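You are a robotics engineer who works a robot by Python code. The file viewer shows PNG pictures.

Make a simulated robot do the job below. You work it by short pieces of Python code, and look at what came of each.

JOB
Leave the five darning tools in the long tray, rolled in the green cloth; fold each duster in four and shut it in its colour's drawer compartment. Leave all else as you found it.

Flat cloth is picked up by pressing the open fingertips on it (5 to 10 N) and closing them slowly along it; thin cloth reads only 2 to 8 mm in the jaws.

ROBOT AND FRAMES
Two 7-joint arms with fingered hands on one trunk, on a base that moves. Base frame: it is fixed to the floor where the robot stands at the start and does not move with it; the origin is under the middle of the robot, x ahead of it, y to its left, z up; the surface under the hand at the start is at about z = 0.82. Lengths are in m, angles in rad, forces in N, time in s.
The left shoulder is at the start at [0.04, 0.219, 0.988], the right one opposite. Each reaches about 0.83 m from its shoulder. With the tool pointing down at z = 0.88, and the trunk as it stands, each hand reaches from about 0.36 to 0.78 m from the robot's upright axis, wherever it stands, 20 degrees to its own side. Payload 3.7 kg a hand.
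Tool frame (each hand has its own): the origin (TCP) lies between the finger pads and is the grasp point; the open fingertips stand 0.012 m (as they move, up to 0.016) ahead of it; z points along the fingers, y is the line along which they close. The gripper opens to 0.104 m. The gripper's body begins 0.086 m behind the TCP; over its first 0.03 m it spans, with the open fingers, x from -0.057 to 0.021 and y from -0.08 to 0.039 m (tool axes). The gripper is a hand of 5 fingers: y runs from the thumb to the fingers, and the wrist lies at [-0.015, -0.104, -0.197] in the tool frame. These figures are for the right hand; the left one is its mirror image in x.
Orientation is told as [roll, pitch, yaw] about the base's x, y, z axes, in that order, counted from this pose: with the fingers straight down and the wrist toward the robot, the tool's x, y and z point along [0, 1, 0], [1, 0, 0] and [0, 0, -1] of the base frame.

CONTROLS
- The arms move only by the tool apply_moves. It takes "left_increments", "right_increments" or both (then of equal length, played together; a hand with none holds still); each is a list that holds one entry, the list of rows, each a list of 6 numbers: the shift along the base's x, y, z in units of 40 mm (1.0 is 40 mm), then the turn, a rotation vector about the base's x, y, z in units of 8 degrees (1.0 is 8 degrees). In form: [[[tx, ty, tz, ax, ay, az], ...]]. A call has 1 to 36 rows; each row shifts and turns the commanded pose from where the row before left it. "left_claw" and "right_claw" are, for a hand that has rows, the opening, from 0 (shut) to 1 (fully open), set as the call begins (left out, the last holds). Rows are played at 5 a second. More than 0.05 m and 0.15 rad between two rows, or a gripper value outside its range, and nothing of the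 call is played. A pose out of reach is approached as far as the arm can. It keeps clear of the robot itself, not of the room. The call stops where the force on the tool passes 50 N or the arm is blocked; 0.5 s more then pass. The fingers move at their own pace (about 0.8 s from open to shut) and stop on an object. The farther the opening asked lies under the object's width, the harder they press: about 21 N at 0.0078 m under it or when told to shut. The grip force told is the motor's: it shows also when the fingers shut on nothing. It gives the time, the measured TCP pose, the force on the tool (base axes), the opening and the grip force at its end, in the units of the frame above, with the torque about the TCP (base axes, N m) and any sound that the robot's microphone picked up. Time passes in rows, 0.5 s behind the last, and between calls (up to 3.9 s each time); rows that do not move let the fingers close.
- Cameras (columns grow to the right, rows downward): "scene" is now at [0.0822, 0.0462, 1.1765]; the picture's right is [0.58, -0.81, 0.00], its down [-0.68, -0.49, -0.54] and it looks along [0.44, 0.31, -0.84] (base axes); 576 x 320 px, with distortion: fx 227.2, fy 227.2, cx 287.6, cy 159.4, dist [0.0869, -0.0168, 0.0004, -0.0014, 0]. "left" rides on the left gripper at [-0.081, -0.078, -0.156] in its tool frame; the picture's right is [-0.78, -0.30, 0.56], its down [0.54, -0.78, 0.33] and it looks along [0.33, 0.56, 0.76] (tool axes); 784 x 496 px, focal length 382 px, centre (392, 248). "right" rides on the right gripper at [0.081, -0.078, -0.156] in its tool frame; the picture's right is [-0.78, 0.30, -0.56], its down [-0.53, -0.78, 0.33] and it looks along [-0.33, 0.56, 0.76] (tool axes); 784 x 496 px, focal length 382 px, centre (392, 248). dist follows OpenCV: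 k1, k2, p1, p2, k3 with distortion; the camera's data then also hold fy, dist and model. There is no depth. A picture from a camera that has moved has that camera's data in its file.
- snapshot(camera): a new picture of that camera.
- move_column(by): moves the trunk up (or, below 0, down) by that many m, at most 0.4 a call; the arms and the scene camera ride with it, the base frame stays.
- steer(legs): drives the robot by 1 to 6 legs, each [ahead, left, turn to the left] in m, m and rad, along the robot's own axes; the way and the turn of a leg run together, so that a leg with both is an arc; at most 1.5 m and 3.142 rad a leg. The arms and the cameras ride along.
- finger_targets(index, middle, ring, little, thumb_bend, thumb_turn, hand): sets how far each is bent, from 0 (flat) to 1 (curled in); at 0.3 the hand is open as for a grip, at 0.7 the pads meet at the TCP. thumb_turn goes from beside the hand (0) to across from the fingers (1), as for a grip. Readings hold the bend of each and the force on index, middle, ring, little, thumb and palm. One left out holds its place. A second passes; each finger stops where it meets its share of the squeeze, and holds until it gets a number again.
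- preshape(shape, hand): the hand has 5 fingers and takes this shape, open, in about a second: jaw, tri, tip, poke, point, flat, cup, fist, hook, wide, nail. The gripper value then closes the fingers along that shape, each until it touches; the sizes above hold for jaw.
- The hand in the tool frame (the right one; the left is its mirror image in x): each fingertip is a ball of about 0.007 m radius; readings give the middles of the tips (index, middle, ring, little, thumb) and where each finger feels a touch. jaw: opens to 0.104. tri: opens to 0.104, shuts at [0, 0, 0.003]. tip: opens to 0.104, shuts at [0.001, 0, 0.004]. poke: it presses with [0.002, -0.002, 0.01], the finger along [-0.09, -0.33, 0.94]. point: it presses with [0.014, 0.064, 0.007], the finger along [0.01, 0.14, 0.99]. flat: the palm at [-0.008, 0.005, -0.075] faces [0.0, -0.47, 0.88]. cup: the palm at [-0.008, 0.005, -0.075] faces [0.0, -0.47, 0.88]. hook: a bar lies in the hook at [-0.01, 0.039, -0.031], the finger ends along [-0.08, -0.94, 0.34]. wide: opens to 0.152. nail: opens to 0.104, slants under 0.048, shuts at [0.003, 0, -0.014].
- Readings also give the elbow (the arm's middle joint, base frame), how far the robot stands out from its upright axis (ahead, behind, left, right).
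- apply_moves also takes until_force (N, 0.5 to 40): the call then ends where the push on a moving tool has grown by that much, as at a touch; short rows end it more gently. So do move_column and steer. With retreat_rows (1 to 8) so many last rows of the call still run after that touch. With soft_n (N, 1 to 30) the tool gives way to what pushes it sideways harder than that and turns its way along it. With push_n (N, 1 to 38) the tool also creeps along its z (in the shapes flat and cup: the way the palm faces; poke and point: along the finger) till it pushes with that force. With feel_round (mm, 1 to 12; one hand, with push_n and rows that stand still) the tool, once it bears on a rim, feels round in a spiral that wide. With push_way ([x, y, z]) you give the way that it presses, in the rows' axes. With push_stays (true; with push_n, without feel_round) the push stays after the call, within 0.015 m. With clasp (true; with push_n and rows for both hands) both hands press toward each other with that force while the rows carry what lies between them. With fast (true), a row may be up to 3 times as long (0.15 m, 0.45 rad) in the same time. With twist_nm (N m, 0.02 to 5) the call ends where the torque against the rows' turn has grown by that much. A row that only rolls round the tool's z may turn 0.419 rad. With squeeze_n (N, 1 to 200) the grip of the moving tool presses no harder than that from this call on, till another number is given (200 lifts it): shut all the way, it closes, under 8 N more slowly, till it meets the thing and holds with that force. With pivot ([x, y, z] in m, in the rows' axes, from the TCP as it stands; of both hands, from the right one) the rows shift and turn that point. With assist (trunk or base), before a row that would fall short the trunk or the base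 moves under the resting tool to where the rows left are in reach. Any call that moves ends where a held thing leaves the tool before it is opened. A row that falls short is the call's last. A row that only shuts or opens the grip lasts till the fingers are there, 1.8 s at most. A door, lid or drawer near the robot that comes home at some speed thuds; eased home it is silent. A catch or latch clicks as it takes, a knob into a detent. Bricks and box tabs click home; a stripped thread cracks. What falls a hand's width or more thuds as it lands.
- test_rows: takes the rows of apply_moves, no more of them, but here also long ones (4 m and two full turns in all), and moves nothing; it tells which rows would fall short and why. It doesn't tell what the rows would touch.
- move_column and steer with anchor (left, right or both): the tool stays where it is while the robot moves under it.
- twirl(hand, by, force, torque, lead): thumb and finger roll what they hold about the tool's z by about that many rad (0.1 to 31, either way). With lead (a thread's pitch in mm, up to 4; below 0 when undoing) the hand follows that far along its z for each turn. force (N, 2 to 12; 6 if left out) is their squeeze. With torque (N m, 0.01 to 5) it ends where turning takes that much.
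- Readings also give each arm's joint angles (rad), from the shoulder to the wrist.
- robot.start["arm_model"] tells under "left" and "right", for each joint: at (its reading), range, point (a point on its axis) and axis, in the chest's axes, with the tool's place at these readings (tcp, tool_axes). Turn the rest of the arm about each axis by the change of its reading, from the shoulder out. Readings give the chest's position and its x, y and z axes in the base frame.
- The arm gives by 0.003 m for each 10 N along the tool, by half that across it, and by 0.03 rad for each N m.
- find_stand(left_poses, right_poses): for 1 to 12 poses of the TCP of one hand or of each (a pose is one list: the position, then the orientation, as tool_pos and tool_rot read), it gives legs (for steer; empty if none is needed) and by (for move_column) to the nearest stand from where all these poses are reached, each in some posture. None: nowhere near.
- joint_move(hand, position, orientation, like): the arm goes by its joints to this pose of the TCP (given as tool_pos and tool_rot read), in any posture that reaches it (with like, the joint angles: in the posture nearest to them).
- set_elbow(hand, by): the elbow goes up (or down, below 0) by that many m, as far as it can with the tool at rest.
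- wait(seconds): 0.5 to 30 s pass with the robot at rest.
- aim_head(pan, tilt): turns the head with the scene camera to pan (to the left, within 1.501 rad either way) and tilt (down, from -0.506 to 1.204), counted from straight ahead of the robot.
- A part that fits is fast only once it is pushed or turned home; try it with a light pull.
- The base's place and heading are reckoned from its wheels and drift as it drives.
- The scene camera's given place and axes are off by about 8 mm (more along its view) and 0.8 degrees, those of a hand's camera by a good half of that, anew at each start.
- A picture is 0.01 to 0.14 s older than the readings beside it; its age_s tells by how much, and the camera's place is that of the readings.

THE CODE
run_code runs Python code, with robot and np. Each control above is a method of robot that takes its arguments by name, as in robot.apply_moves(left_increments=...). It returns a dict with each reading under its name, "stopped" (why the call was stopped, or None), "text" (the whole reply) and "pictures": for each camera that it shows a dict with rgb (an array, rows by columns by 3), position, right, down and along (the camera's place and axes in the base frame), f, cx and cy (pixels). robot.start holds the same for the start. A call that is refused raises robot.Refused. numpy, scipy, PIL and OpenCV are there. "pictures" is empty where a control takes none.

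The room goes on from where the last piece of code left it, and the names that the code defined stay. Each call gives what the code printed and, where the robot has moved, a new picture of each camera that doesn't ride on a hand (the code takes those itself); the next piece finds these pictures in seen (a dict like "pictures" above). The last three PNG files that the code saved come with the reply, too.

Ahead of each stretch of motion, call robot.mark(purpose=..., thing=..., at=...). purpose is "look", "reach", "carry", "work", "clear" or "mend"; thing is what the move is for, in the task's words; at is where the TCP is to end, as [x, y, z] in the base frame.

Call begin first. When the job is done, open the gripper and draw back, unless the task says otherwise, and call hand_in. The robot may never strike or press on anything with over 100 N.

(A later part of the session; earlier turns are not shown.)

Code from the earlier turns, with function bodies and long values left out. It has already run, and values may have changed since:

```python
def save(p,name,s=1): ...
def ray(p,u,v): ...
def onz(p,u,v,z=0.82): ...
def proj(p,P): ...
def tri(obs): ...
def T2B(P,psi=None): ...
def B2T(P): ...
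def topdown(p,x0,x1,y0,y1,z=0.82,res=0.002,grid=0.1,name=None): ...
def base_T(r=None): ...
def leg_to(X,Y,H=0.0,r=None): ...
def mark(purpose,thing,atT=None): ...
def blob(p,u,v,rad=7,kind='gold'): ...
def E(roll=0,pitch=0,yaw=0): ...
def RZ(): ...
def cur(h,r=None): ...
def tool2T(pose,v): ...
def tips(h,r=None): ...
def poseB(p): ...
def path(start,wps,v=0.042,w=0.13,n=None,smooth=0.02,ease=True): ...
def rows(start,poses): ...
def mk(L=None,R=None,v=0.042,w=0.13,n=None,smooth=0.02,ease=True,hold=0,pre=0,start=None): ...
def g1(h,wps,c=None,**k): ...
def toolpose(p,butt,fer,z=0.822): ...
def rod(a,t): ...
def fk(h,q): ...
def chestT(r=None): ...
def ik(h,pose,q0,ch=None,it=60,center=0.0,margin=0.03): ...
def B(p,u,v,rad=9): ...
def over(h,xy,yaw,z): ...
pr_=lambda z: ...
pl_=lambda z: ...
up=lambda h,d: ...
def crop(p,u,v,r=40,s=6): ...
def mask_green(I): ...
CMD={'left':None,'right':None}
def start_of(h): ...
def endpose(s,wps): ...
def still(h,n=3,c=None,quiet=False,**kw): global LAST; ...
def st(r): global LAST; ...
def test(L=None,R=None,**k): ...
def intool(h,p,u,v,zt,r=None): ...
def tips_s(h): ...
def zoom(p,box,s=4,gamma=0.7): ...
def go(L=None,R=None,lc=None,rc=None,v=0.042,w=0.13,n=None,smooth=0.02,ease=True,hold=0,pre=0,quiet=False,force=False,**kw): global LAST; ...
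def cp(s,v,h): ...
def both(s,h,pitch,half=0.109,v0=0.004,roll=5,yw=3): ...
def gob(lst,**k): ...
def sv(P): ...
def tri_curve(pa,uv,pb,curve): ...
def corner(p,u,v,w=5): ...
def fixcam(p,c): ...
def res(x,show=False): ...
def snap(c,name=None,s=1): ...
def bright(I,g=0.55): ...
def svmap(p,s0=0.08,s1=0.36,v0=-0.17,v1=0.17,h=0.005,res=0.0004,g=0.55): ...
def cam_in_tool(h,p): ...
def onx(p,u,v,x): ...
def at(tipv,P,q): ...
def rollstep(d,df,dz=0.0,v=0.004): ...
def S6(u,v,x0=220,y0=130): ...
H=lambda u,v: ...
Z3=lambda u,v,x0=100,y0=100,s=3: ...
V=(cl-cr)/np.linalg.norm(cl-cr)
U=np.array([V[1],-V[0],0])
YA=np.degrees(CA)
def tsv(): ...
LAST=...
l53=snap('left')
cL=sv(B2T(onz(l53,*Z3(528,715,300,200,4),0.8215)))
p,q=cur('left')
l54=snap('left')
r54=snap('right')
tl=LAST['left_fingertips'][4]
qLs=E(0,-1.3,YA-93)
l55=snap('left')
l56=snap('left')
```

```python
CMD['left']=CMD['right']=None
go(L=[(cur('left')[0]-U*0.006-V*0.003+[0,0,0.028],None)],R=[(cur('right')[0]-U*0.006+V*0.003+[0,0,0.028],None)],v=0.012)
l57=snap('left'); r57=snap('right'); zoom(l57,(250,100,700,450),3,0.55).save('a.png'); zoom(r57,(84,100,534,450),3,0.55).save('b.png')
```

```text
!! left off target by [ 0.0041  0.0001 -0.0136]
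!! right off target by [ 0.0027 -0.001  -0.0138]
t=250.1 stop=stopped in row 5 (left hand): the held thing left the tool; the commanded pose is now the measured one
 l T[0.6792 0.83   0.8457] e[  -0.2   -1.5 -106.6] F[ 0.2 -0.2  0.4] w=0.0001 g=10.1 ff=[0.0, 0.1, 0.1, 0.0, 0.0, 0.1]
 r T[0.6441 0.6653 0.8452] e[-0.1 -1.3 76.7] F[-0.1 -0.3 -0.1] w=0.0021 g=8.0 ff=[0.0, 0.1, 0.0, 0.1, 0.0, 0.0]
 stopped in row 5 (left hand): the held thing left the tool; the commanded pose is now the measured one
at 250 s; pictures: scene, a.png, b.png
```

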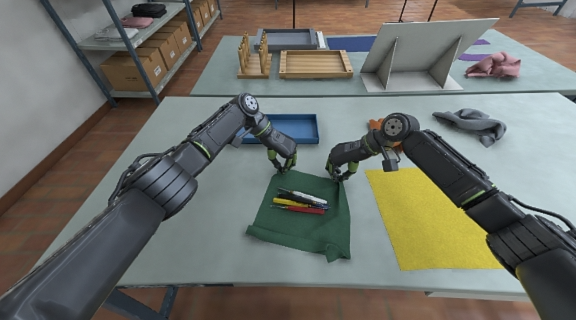

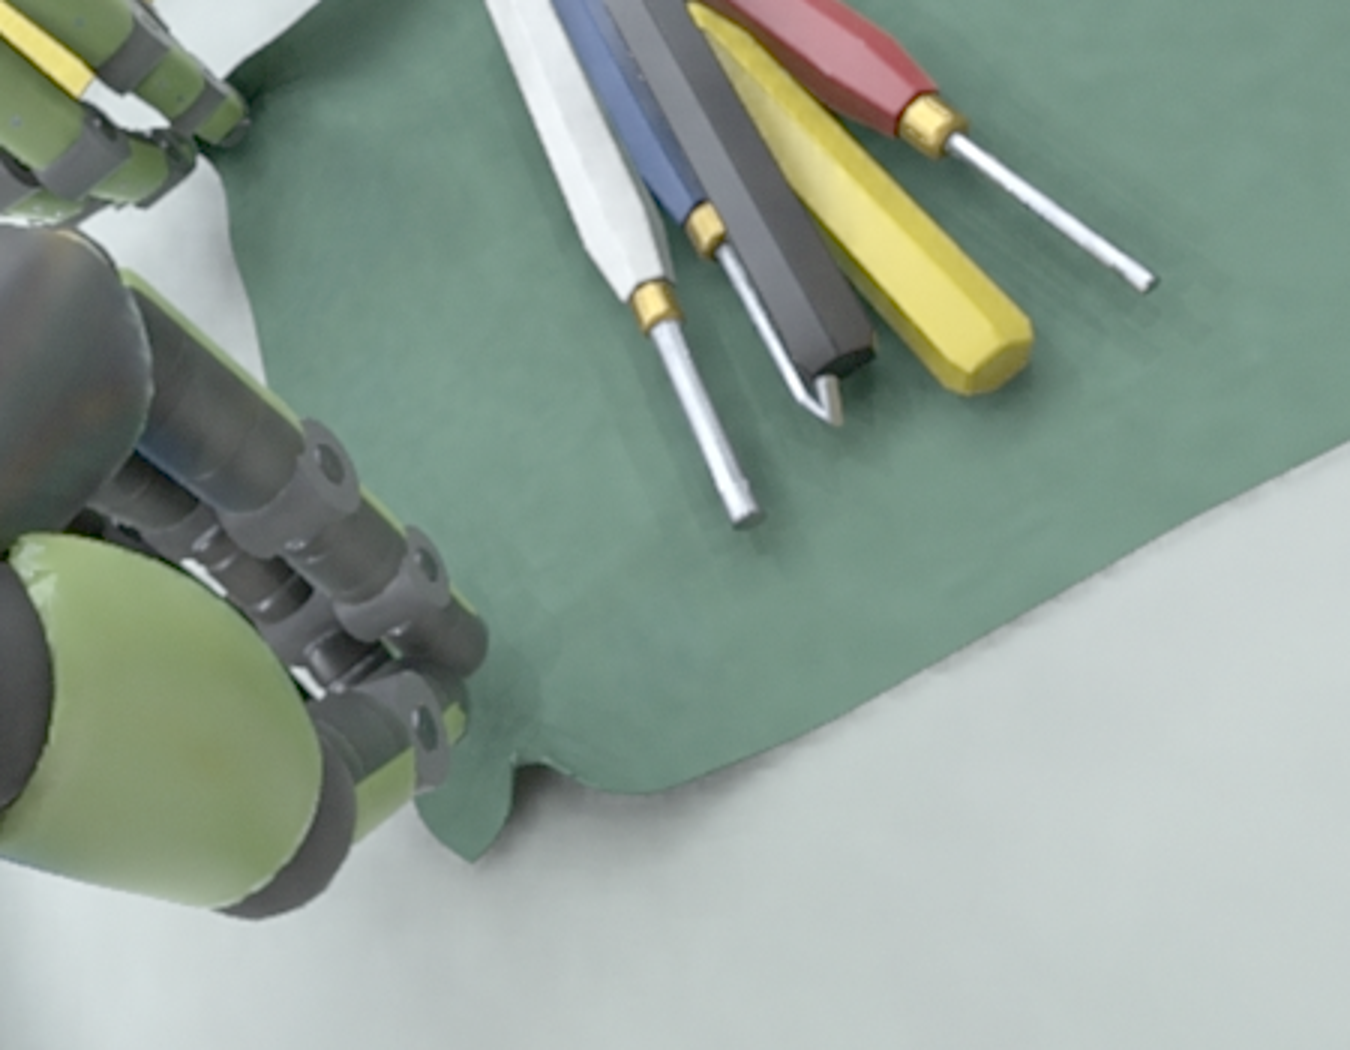

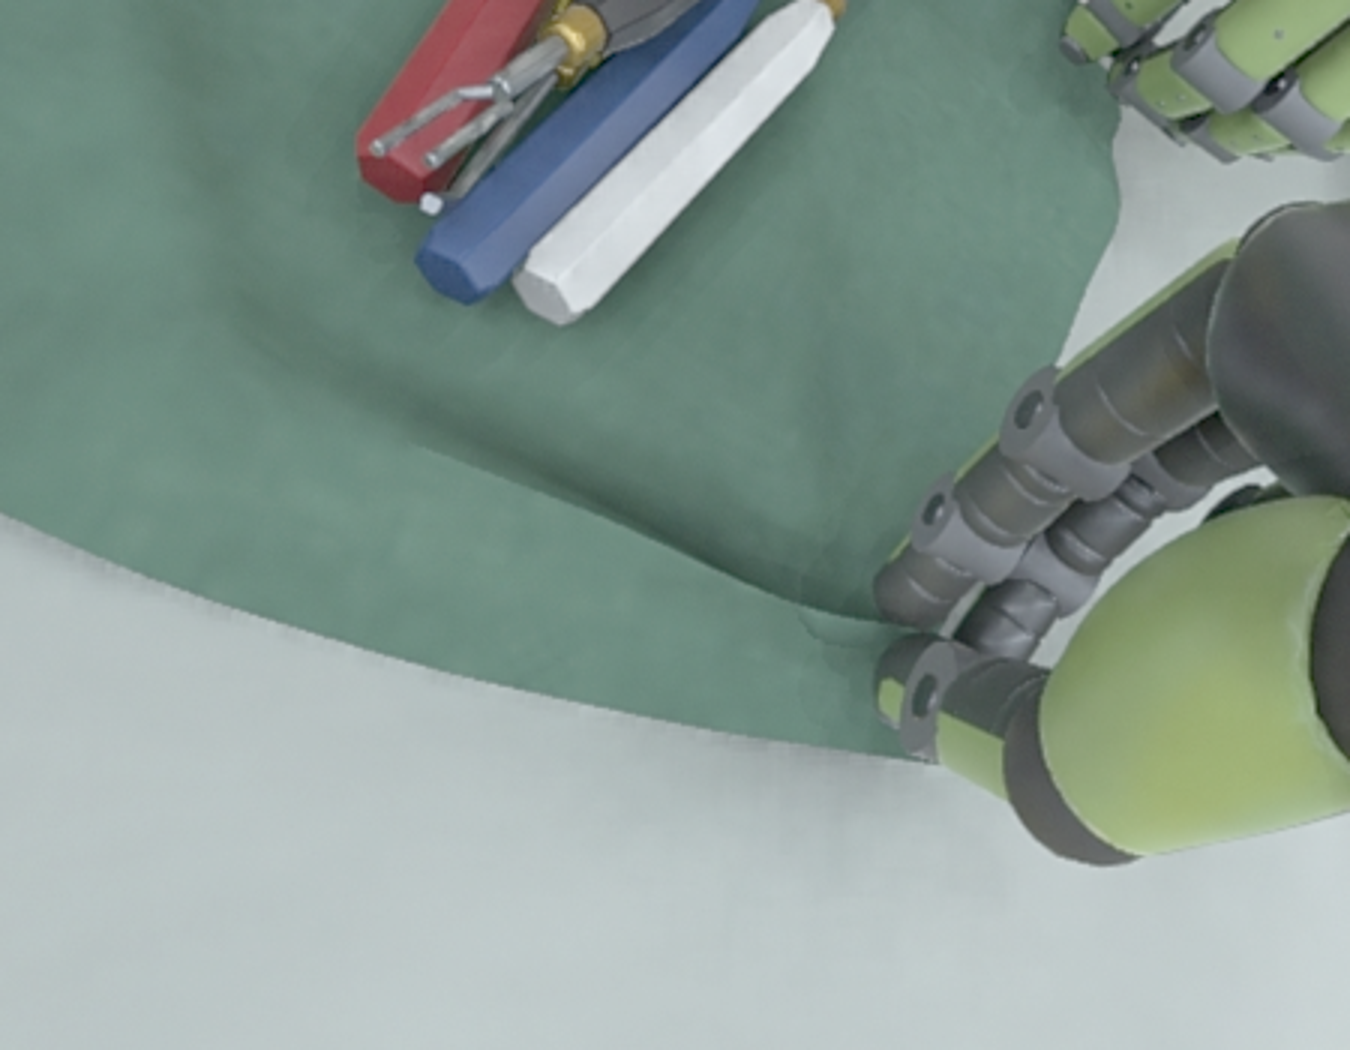

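```python
CMD['left']=CMD['right']=None
go(R=[(cur('right')[0]+V*0.012+[0,0,-0.004],None)],L=[(cur('left')[0]+[0,0,0.004]-V*0.012,None)],lc=0.46,v=0.008,quiet=True,hold=1)
l58=snap('left'); svmap(l58,s0=0.2,s1=0.36,v0=-0.03,v1=0.17,h=0.0015,res=0.00025).save('a.png'); r58=snap('right'); zoom(r58,(200,0,560,260),3,0.55).save('b.png'); tsv()
```

```text
[array([0.2915, 0.0428, 0.0274]), array([0.3074, 0.0422, 0.0278]), array([0.3006, 0.1047, 0.0264])] [array([ 0.2988, -0.0685,  0.0184]), array([ 0.3153, -0.0696,  0.02  ]), array([ 0.304 , -0.0821,  0.0194])]
at 251 s; pictures: scene, a.png, b.png
```

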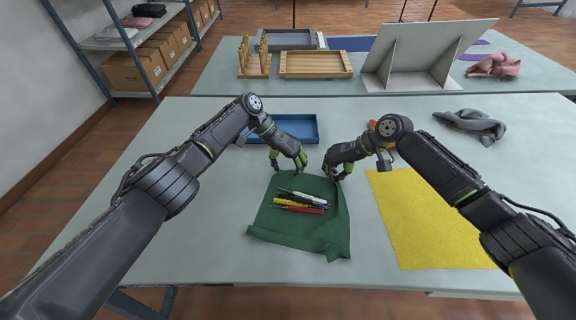

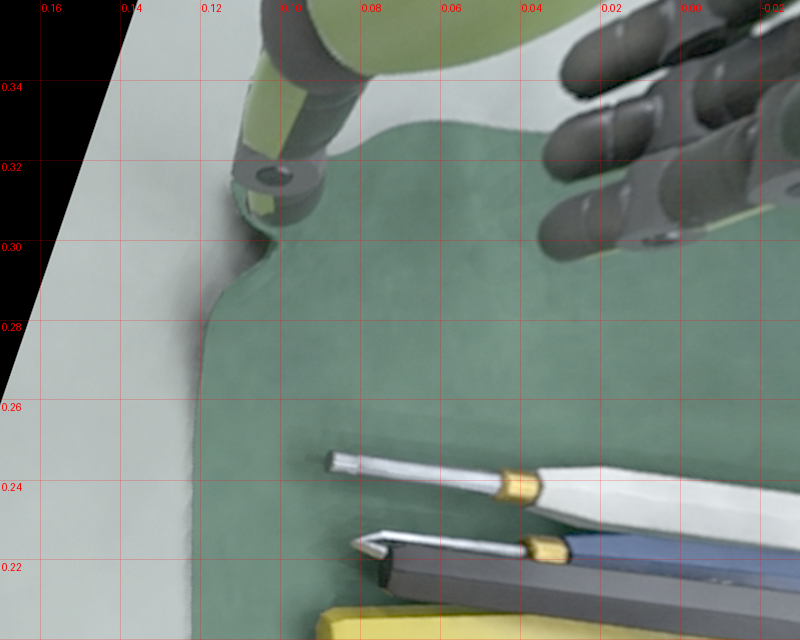

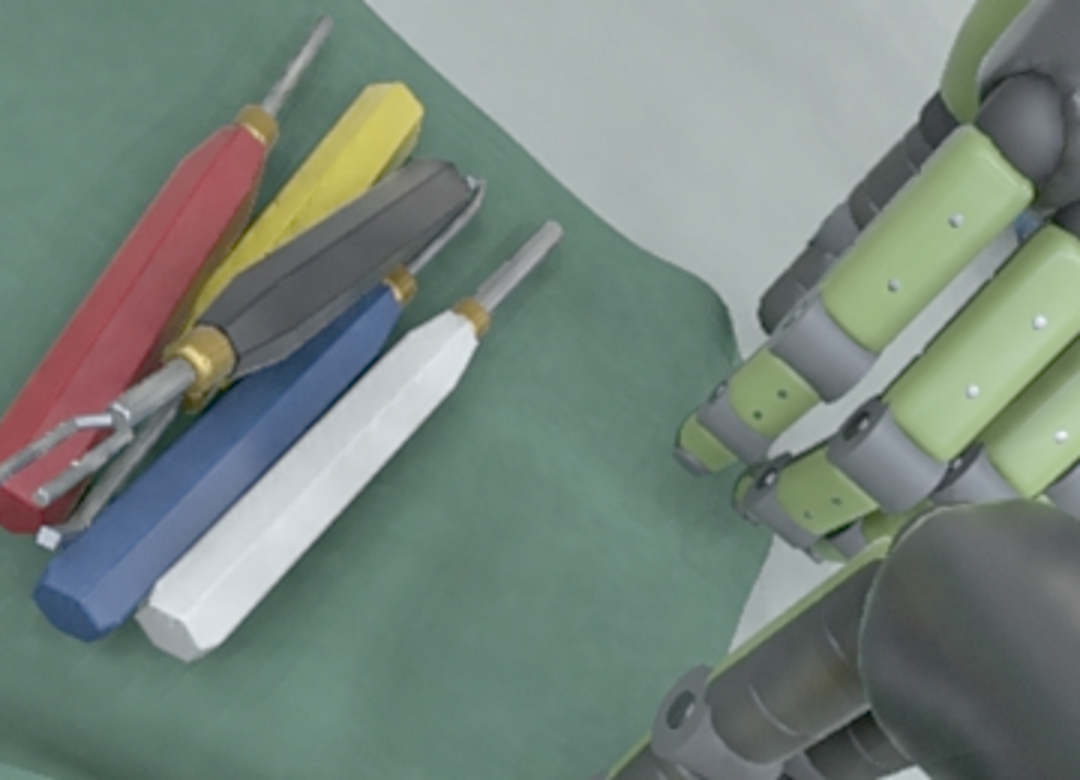

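```python
tl=LAST['left_fingertips'][4]; q1=E(0,-3.5,YA-92); q2=E(0,-1.3,YA-92)
go(L=[at(tl,cp(0.306,0.097,0.011),q1)],v=0.007,quiet=True)
still('left',4,push_n=4,quiet=True); hh=sv(tips('left')[4])[2]; print(hh)
go(L=[at(tl,cp(0.311,0.111,hh-0.0003),q2)],v=0.005,push_n=6,hold=2,quiet=True); tsv(); print(B2T(LAST['left_ft_torque']),LAST['left_finger forces'])
still('left',5,c=0.16,push_n=7,squeeze_n=7.8); tsv()
l59=snap('left'); zoom(l59,(300,200,560,420),4,0.55).save('a.png')
```

```text
0.009615187527261093
[array([0.3045, 0.0467, 0.0099]), array([0.3204, 0.0465, 0.0105]), array([0.3122, 0.1088, 0.009 ])] [array([ 0.2983, -0.0687,  0.0185]), array([ 0.3148, -0.0698,  0.0201]), array([ 0.3035, -0.0823,  0.0195])]
[ 0.2031 -0.0355 -0.01  ] [0.0, 0.0, 0.0, 0.1, 0.1, 0.0]
t=258.2 stop=None
 l T[0.6879 0.8208 0.8313] e[   0.2   -1.8 -105.2] F[-0.1 -0.2  5.5] w=0.0133 g=1.9 ff=[0.0, 0.0, 0.1, 0.0, 0.0, 0.0]
 r T[0.6461 0.674  0.8422] e[-0.1 -1.3 76.7] F[0.1 0.2 0.4] w=0.0023 g=8.2 ff=[0.1, 0.1, 0.0, 0.0, 0.0, 0.1]
[array([0.3039, 0.0696, 0.0086]), array([0.3196, 0.0657, 0.0086]), array([0.31  , 0.0871, 0.0105])] [array([ 0.2982, -0.0687,  0.0185]), array([ 0.3147, -0.0698,  0.0201]), array([ 0.3034, -0.0823,  0.0195])]
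at 258 s; pictures: scene, a.png
```

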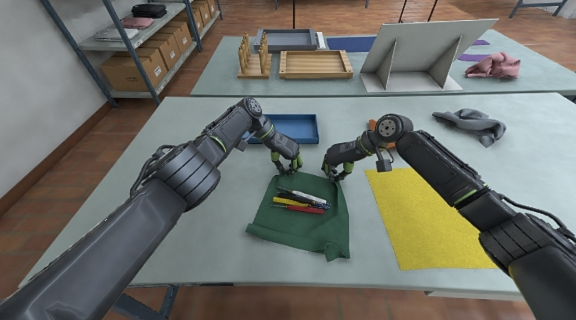

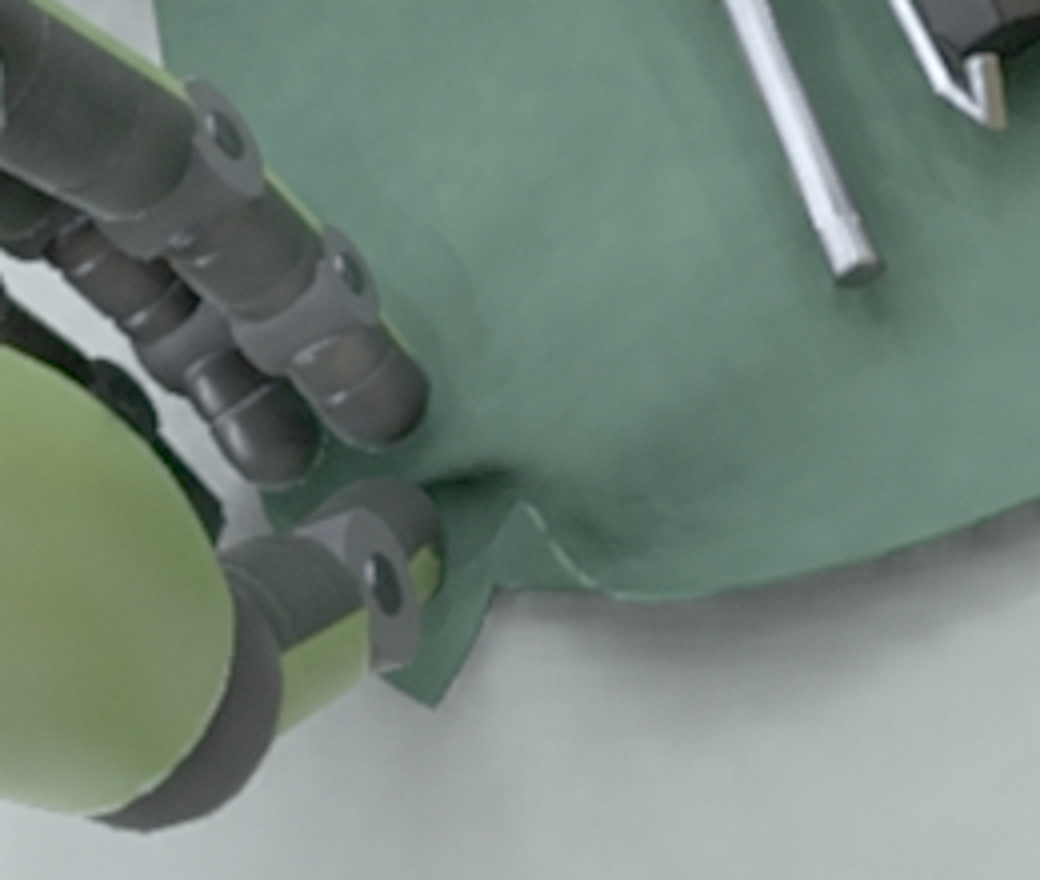

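```python
still('left',4,c=0,push_n=5,squeeze_n=7.8); tsv()
CMD['left']=CMD['right']=None
pl=sv(cur('left')[0]); pr=sv(cur('right')[0]); print(pl,pr)
mark('work','green cloth',cp(0.295,pr[1],0.042))
go(L=[(cp(0.298,pl[1],0.042),None)],R=[(cp(0.294,pr[1],0.042),None)],v=0.01)
l60=snap('left'); r60=snap('right'); zoom(l60,(250,100,700,450),3,0.55).save('a.png'); zoom(r60,(84,100,534,450),3,0.55).save('b.png')
```

```text
t=259.5 stop=None
 l T[0.6877 0.8206 0.8312] e[   0.2   -1.9 -105.2] F[-0.3 -1.5  5.2] w=0.0075 g=7.9 ff=[0.0, 0.0, 0.1, 0.1, 0.0, 0.1]
 r T[0.6465 0.6743 0.8423] e[-0.1 -1.3 76.7] F[0.4 0.8 0.6] w=0.0023 g=8.4 ff=[0.1, 0.0, 0.1, 0.0, 0.1, 0.1]
[array([0.3039, 0.0723, 0.0078]), array([0.3204, 0.0697, 0.0085]), array([0.3088, 0.0825, 0.0115])] [array([ 0.2985, -0.0683,  0.0186]), array([ 0.315 , -0.0694,  0.0202]), array([ 0.3037, -0.0819,  0.0196])]
[0.31   0.0777 0.0112] [ 0.3039 -0.0741  0.0223]
!! left off target by [ 0.0093  0.     -0.0258]
!! right off target by [ 0.007  -0.0001 -0.0154]
t=260.6 stop=stopped in row 4 (left hand): the held thing left the tool; the commanded pose is now the measured one
 l T[0.6853 0.8234 0.8362] e[   0.1   -1.7 -105.3] F[-0.2  0.2 -0.3] w=0.0001 g=0.1 ff=[0.0, 0.0, 0.1, 0.0, 0.1, 0.0]
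 r T[0.6438 0.6765 0.8466] e[-0.1 -1.3 76.7] F[-0.2  0.2 -0.3] w=0.0023 g=8.0 ff=[0.0, 0.0, 0.0, 0.1, 0.1, 0.0]
 stopped in row 4 (left hand): the held thing left the tool; the commanded pose is now the measured one
at 261 s; pictures: scene, a.png, b.png
```

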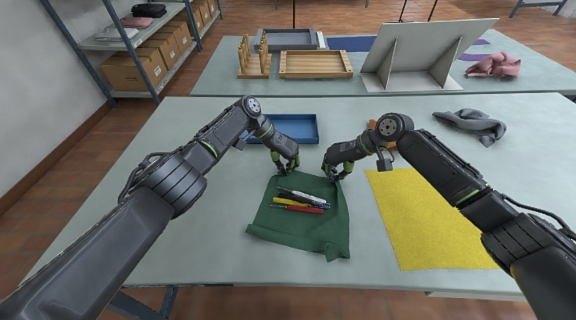

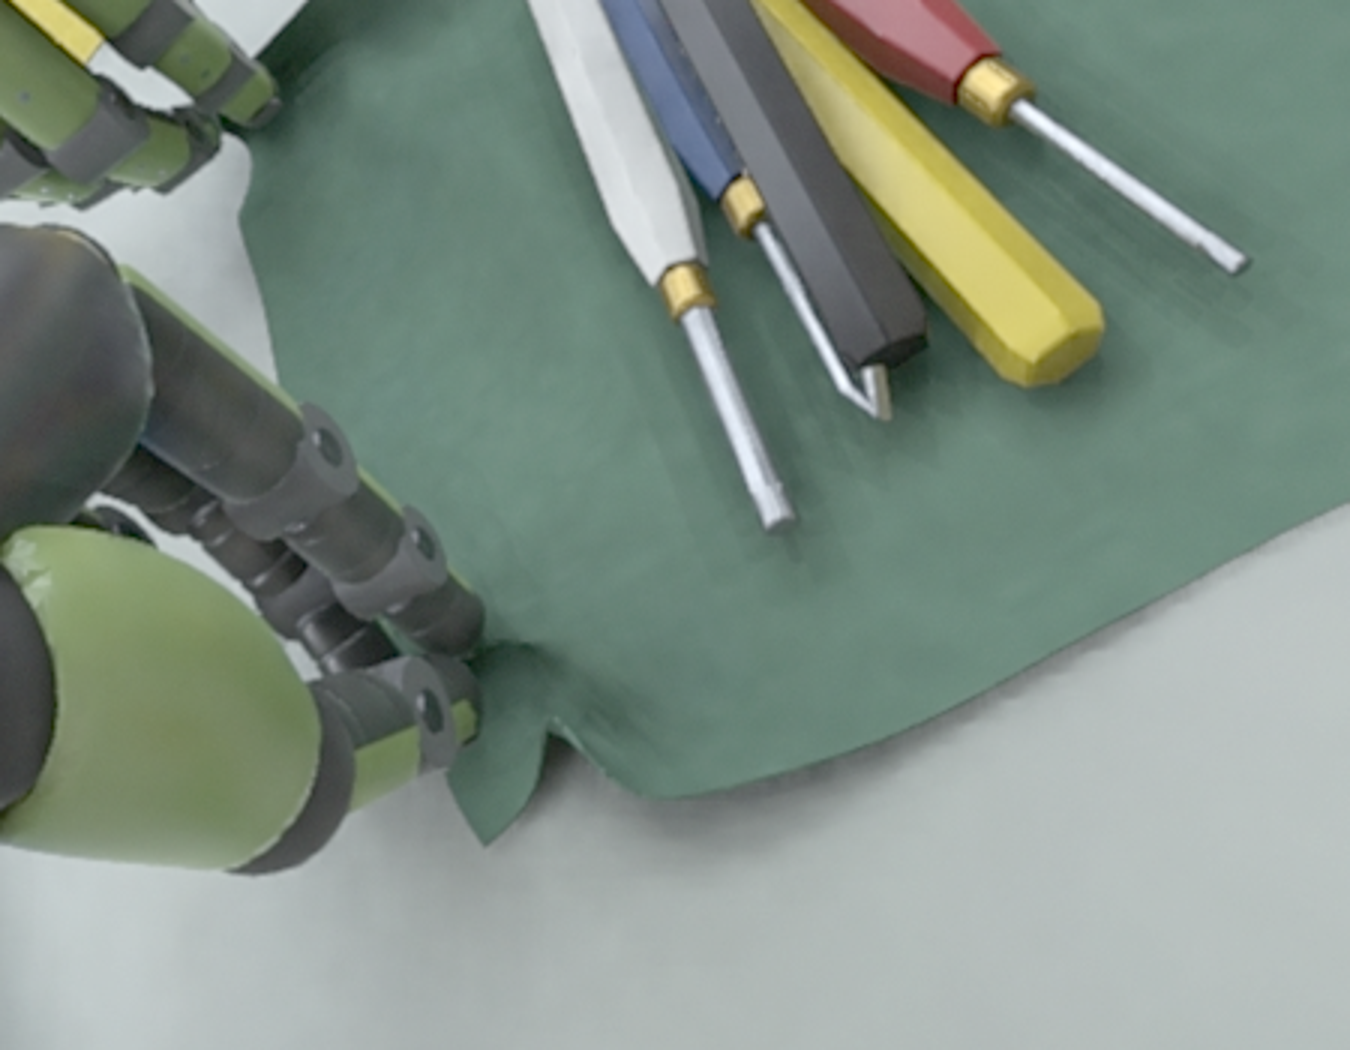

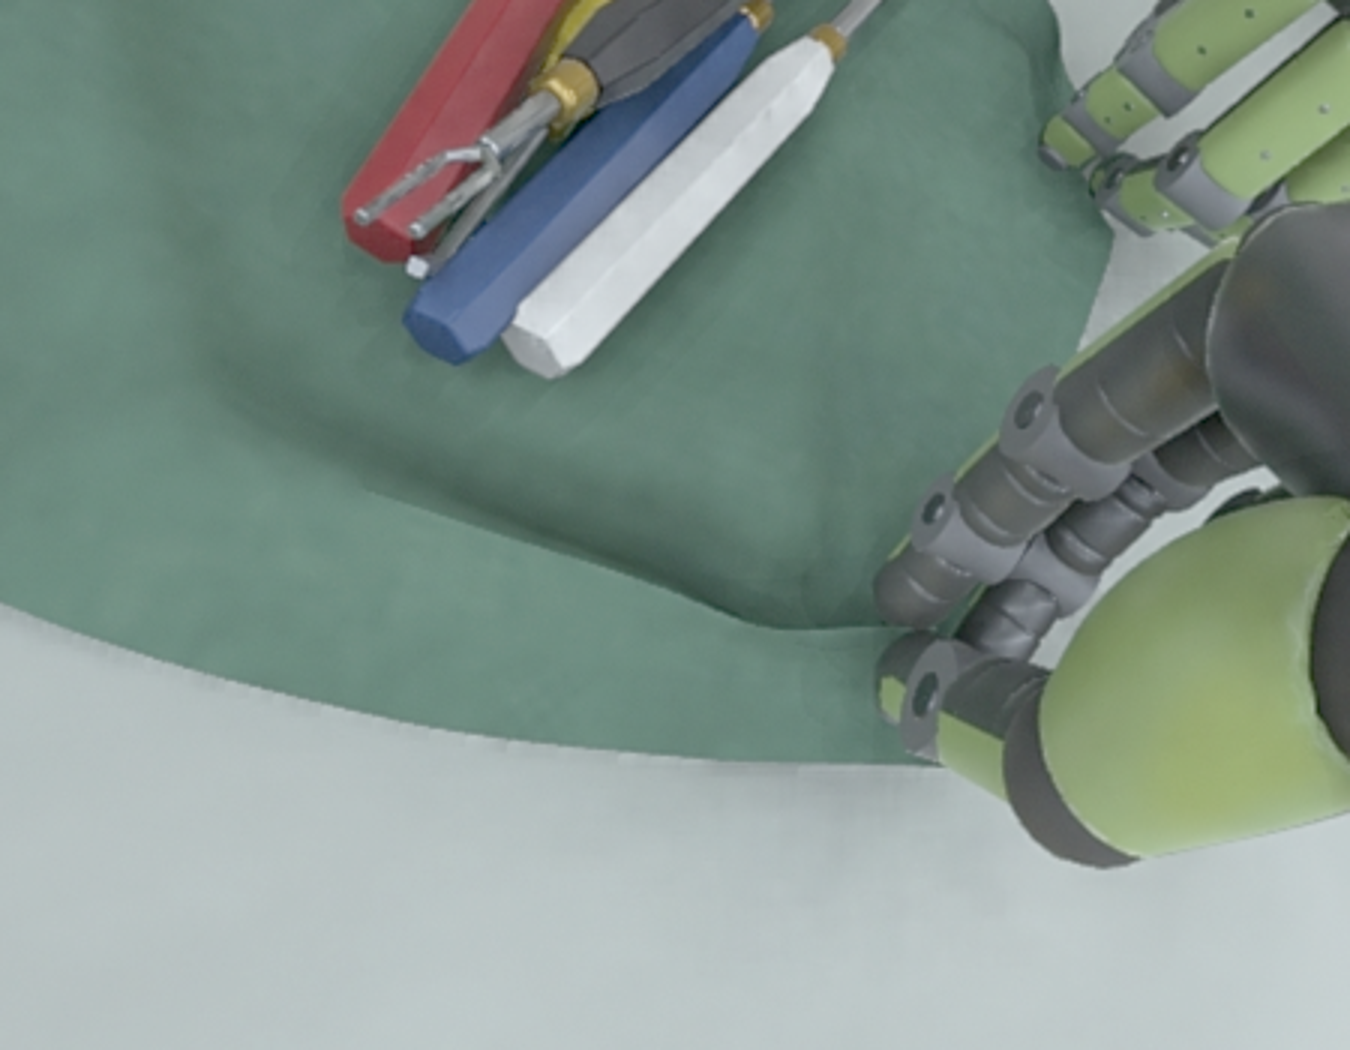

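```python
pl=snap('left','l.png'); pr=snap('right','r.png'); ps=snap('scene','s.png')
print(cur('left'),cur('right'))
import inspect
```

```text
(array([0.6853, 0.8234, 0.8362]), Rotation.from_matrix(array([[-0.263 ,  0.9648,  0.0067],
                            [-0.9644, -0.263 ,  0.0282],
                            [ 0.029 ,  0.001 ,  0.9996]]))) (array([0.6438, 0.6765, 0.8466]), Rotation.from_matrix(array([[ 0.2306, -0.973 , -0.007 ],
                            [ 0.9728,  0.2307, -0.0209],
                            [ 0.022 , -0.002 ,  0.9998]])))
at 261 s; pictures: l.png, r.png, s.png
```

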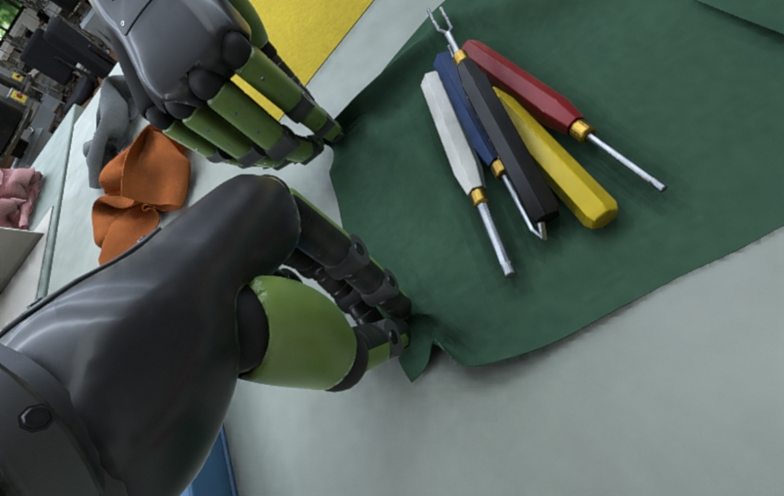

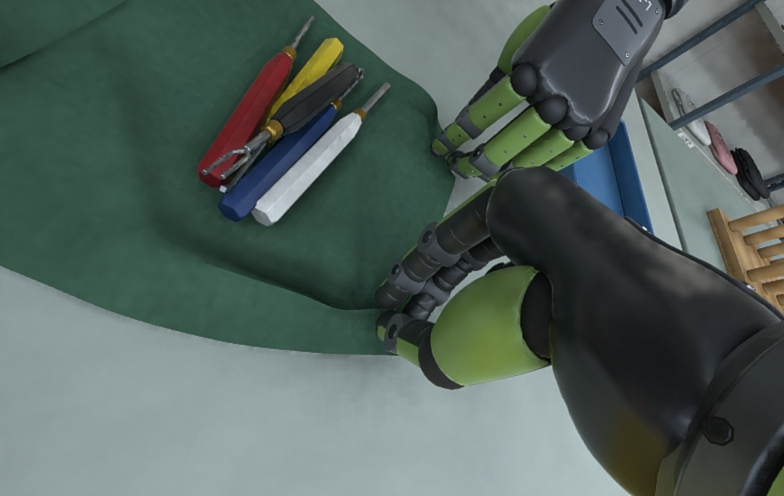

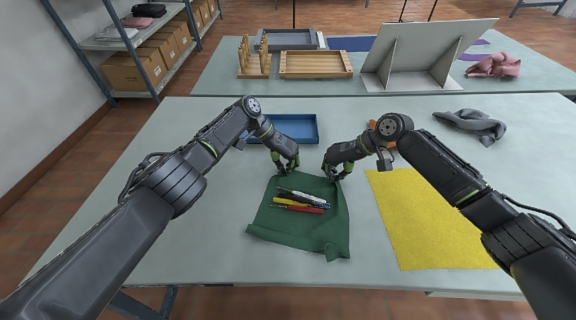

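```python
cl=cur('left'); cr=cur('right')
print(sv(cl[0]),sv(cr[0]))
CMD['left']=None; CMD['right']=None
mark('work','green cloth',cp(0.29,0.0,0.045))
r=go(L=[(cp(0.295,0.078,0.04),cl[1])],R=[(cp(0.292,-0.071,0.045),cr[1])],v=0.015)
pl=snap('left','l.png'); pr=snap('right','r.png')
```

```text
[0.307  0.0799 0.0162] [ 0.3008 -0.0726  0.0266]
t=262.7 stop=None
 l T[0.6718 0.8233 0.8578] e[   0.1   -1.7 -105.3] F[-0.4  0.1  0. ] w=0.0001 g=7.7 ff=[0.0, 0.0, 0.0, 0.1, 0.0, 0.0]
 r T[0.6362 0.6807 0.8646] e[-0.1 -1.3 76.7] F[ 0.4  0.1 -0.5] w=0.0023 g=8.4 ff=[0.0, 0.0, 0.0, 0.0, 0.0, 0.0]
at 263 s; pictures: scene, l.png, r.png
```

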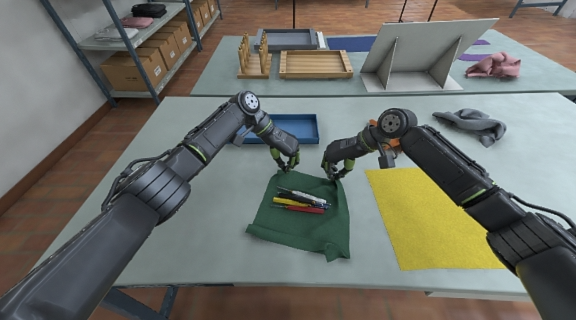

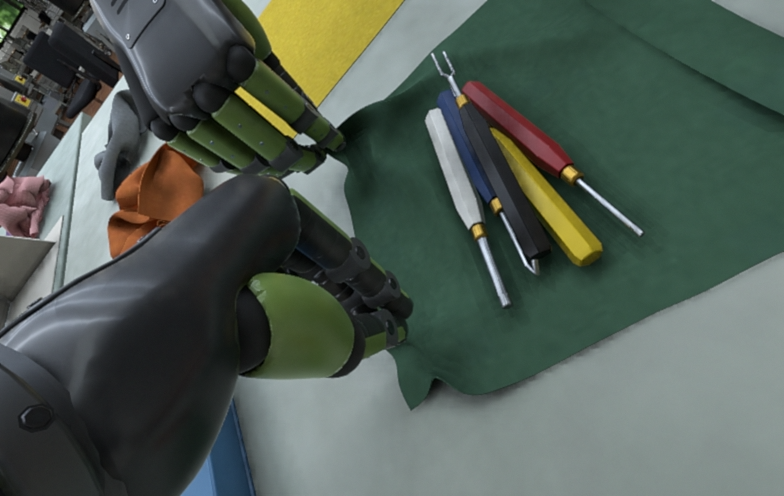

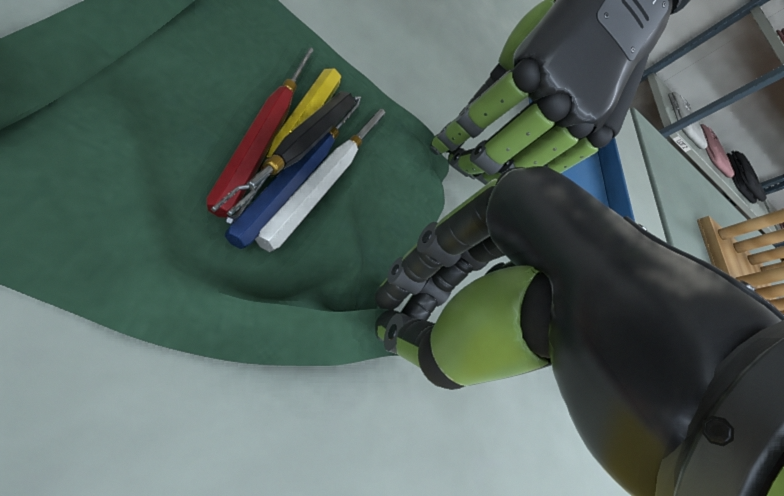

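```python
svmap(pl,0.14,0.38,-0.15,0.17,h=0.004).save('a.png')
svmap(pr,0.14,0.38,-0.15,0.17,h=0.004).save('b.png')
zoom(pl,(300,200,560,440),4,0.5).save('c.png')
tsv()
```

```text
[array([0.2863, 0.0721, 0.0332]), array([0.3045, 0.0735, 0.0331]), array([0.2953, 0.0803, 0.035 ])] [array([ 0.287 , -0.0645,  0.0409]), array([ 0.3035, -0.0656,  0.0425]), array([ 0.2922, -0.0781,  0.0419])]
at 263 s; pictures: a.png, b.png, c.png
```

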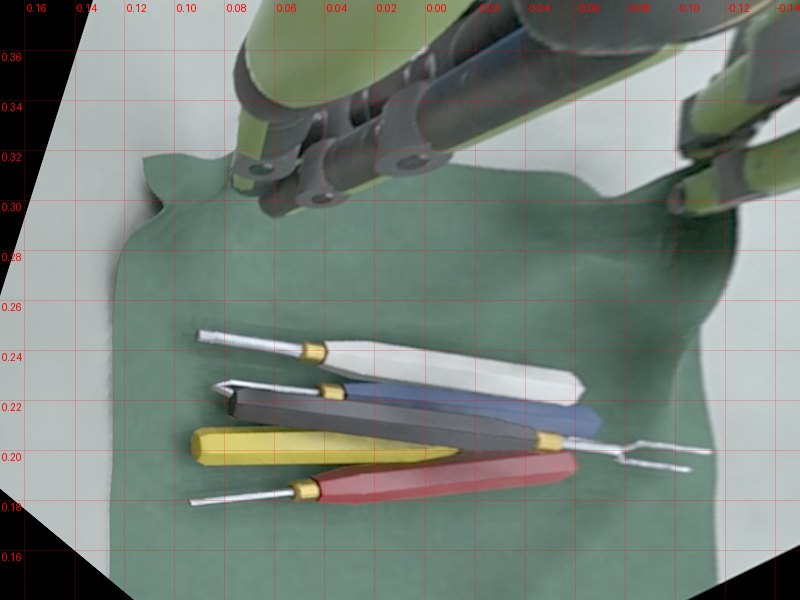

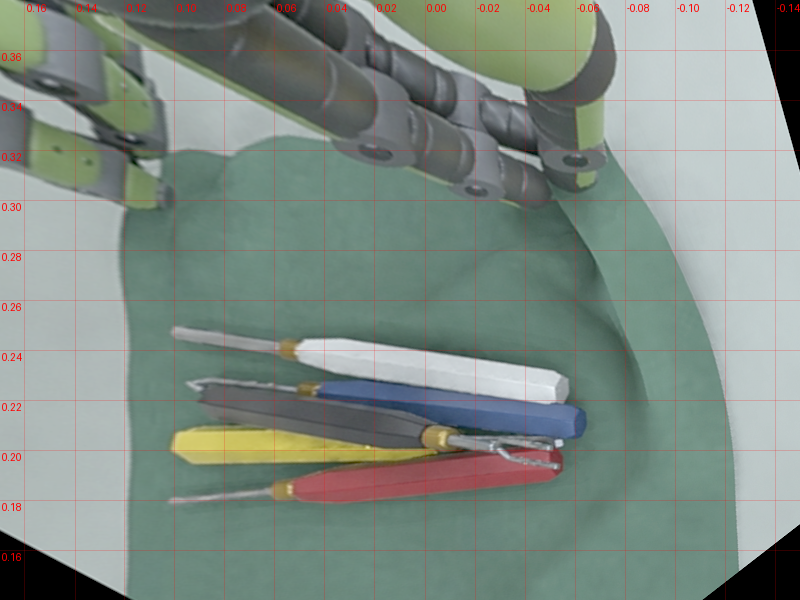

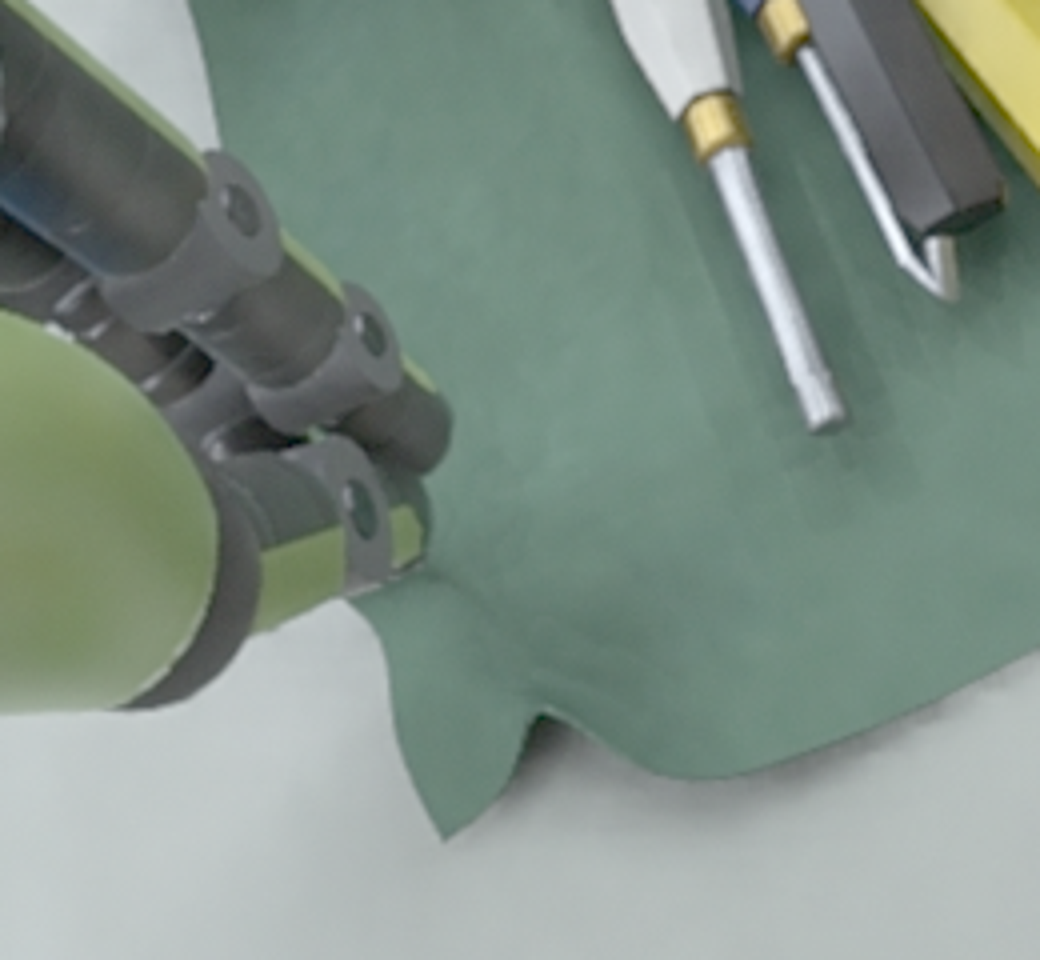

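```python
qL=E(0,-1.3,YA-10)
P=cp(0.287,0.096,0.024)
mark('mend','green cloth',cp(0.287,0.096,0.014))
r=go(L=[(cp(0.289,0.092,0.04),E(0,-1.3,YA-35)),(P,qL)],lc=0.36,v=0.02,w=0.14)
tsv()
pl=snap('left','l.png'); pr=snap('right','r.png')
svmap(pl,0.20,0.36,0.0,0.17,h=0.004,res=0.0003).save('a.png')
```

```text
t=266.4 stop=None
 l T[0.6688 0.8431 0.8458] e[  0.2  -0.9 -23.4] F[ 0.4 -0.4  0.2] w=0.0373 g=0.0 ff=[0.0, 0.1, 0.1, 0.0, 0.0, 0.0]
 r T[0.6362 0.681  0.8646] e[-0.1 -1.3 76.7] F[ 0.3 -1.1 -0.5] w=0.0023 g=7.4 ff=[0.0, 0.1, 0.1, 0.1, 0.0, 0.0]
[array([0.3111, 0.085 , 0.0221]), array([0.3139, 0.1015, 0.022 ]), array([0.2596, 0.1   , 0.0229])] [array([ 0.2869, -0.0643,  0.0409]), array([ 0.3034, -0.0654,  0.0425]), array([ 0.2922, -0.0779,  0.0419])]
at 266 s; pictures: scene, l.png, r.png, a.png
```

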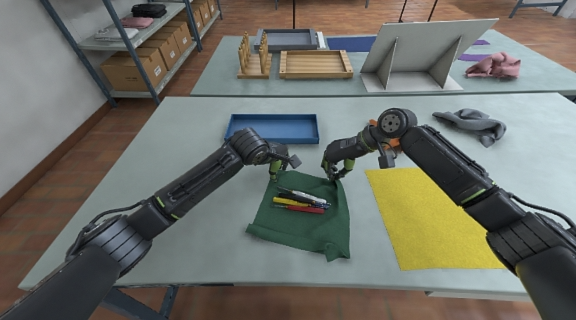

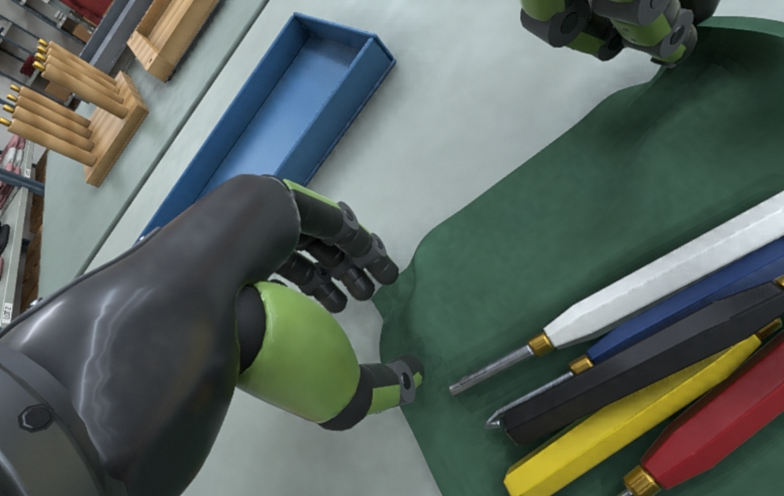

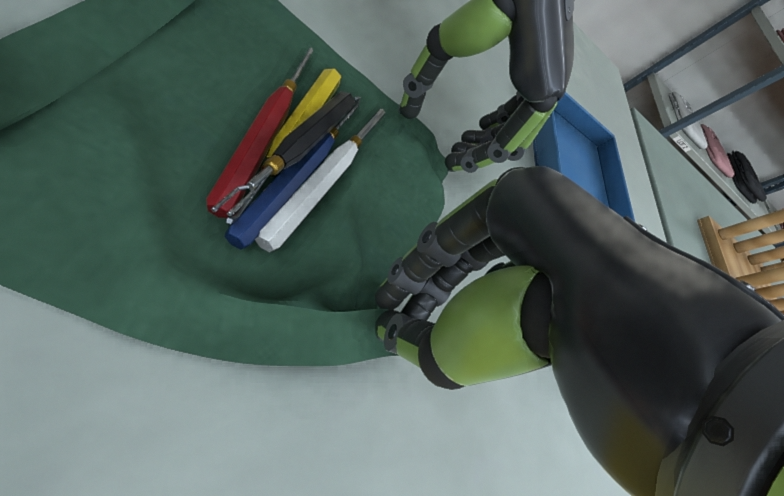

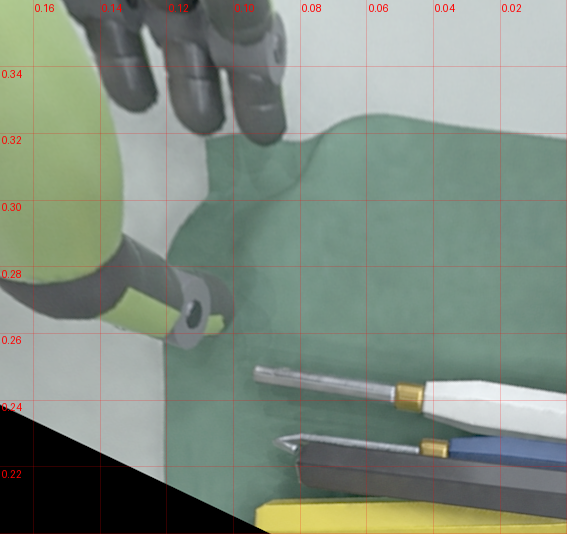

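```python
r=go(L=[(cp(0.2865,0.097,0.014),qL)],v=0.01,quiet=True)
r=still('left',6,push_n=8); tsv()
r=still('left',10,c=0.0,push_n=7,squeeze_n=7.6); tsv()
pl=snap('left','l.png'); pr=snap('right','r.png')
```

```text
t=269.1 stop=None
 l T[0.6685 0.844  0.8327] e[  0.3  -0.9 -23.6] F[-0.3  0.3  7.1] w=0.0363 g=0.2 ff=[0.0, 0.0, 0.0, 0.1, 1.7, 0.0]
 r T[0.636  0.6812 0.8648] e[-0.1 -1.3 76.7] F[-0.   0.2 -0.2] w=0.0023 g=7.5 ff=[0.1, 0.1, 0.0, 0.0, 0.1, 0.0]
[array([0.3105, 0.0857, 0.009 ]), array([0.3134, 0.1022, 0.0089]), array([0.2591, 0.1009, 0.0098])] [array([ 0.2867, -0.0641,  0.0411]), array([ 0.3032, -0.0652,  0.0427]), array([ 0.2919, -0.0777,  0.0421])]
t=271.3 stop=None
 l T[0.6686 0.8438 0.8328] e[  0.1  -1.2 -23.6] F[-1.1  0.1  7.1] w=0.0000 g=7.4 ff=[0.0, 0.0, 0.0, 0.0, 3.0, 0.0]
 r T[0.636  0.6802 0.8651] e[-0.1 -1.3 76.7] F[0.2 0.  0. ] w=0.0023 g=7.8 ff=[0.0, 0.0, 0.0, 0.0, 0.0, 0.1]
[array([0.289 , 0.0897, 0.0076]), array([0.2883, 0.1065, 0.0096]), array([0.2776, 0.0968, 0.0087])] [array([ 0.2869, -0.0651,  0.0414]), array([ 0.3034, -0.0662,  0.043 ]), array([ 0.2921, -0.0787,  0.0424])]
at 271 s; pictures: scene, l.png, r.png
```

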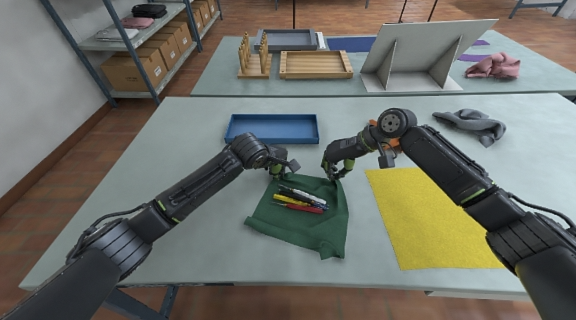

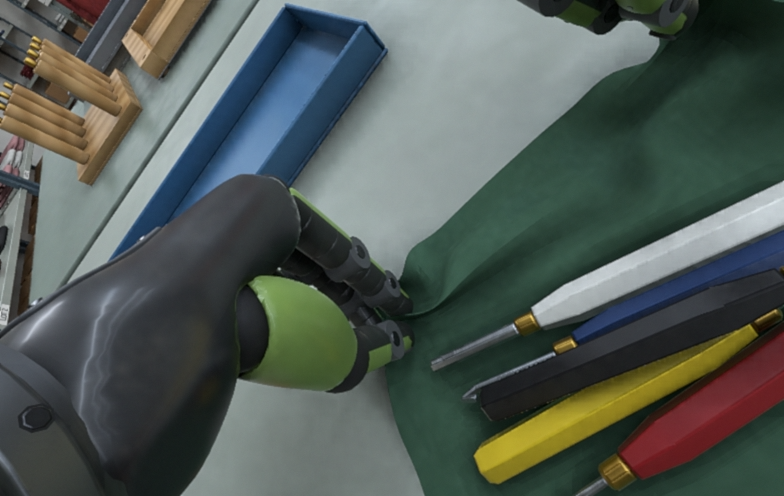

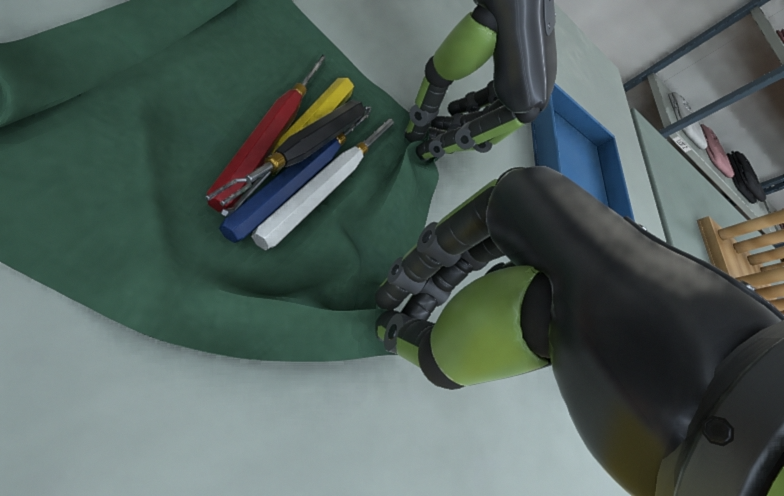

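```python
mark('work','green cloth',cp(0.26,0.0,0.05))
qR=cur('right')[1]
r=go(L=[(cp(0.28,0.097,0.025),qL),(cp(0.268,0.097,0.042),qL)],R=[(cp(0.282,-0.072,0.052),qR),(cp(0.262,-0.074,0.064),qR)],v=0.012)
tsv()
pl=snap('left','l.png'); pr=snap('right','r.png')
```

```text
t=273.2 stop=None
 l T[0.6522 0.8503 0.8576] e[  0.3  -1.  -23.4] F[-0.5  0.4 -1. ] w=0.0000 g=8.1 ff=[0.0, 0.0, 0.1, 0.0, 0.0, 0.0]
 r T[0.606  0.6842 0.8839] e[-0.2 -1.1 76.7] F[-0.3  0.   0.5] w=0.0023 g=7.5 ff=[0.0, 0.1, 0.0, 0.0, 0.0, 0.0]
[array([0.2716, 0.0921, 0.0323]), array([0.272 , 0.1093, 0.0339]), array([0.2601, 0.0992, 0.0336])] [array([ 0.2568, -0.0681,  0.0602]), array([ 0.2733, -0.0692,  0.0618]), array([ 0.262 , -0.0818,  0.0612])]
at 273 s; pictures: scene, l.png, r.png
```

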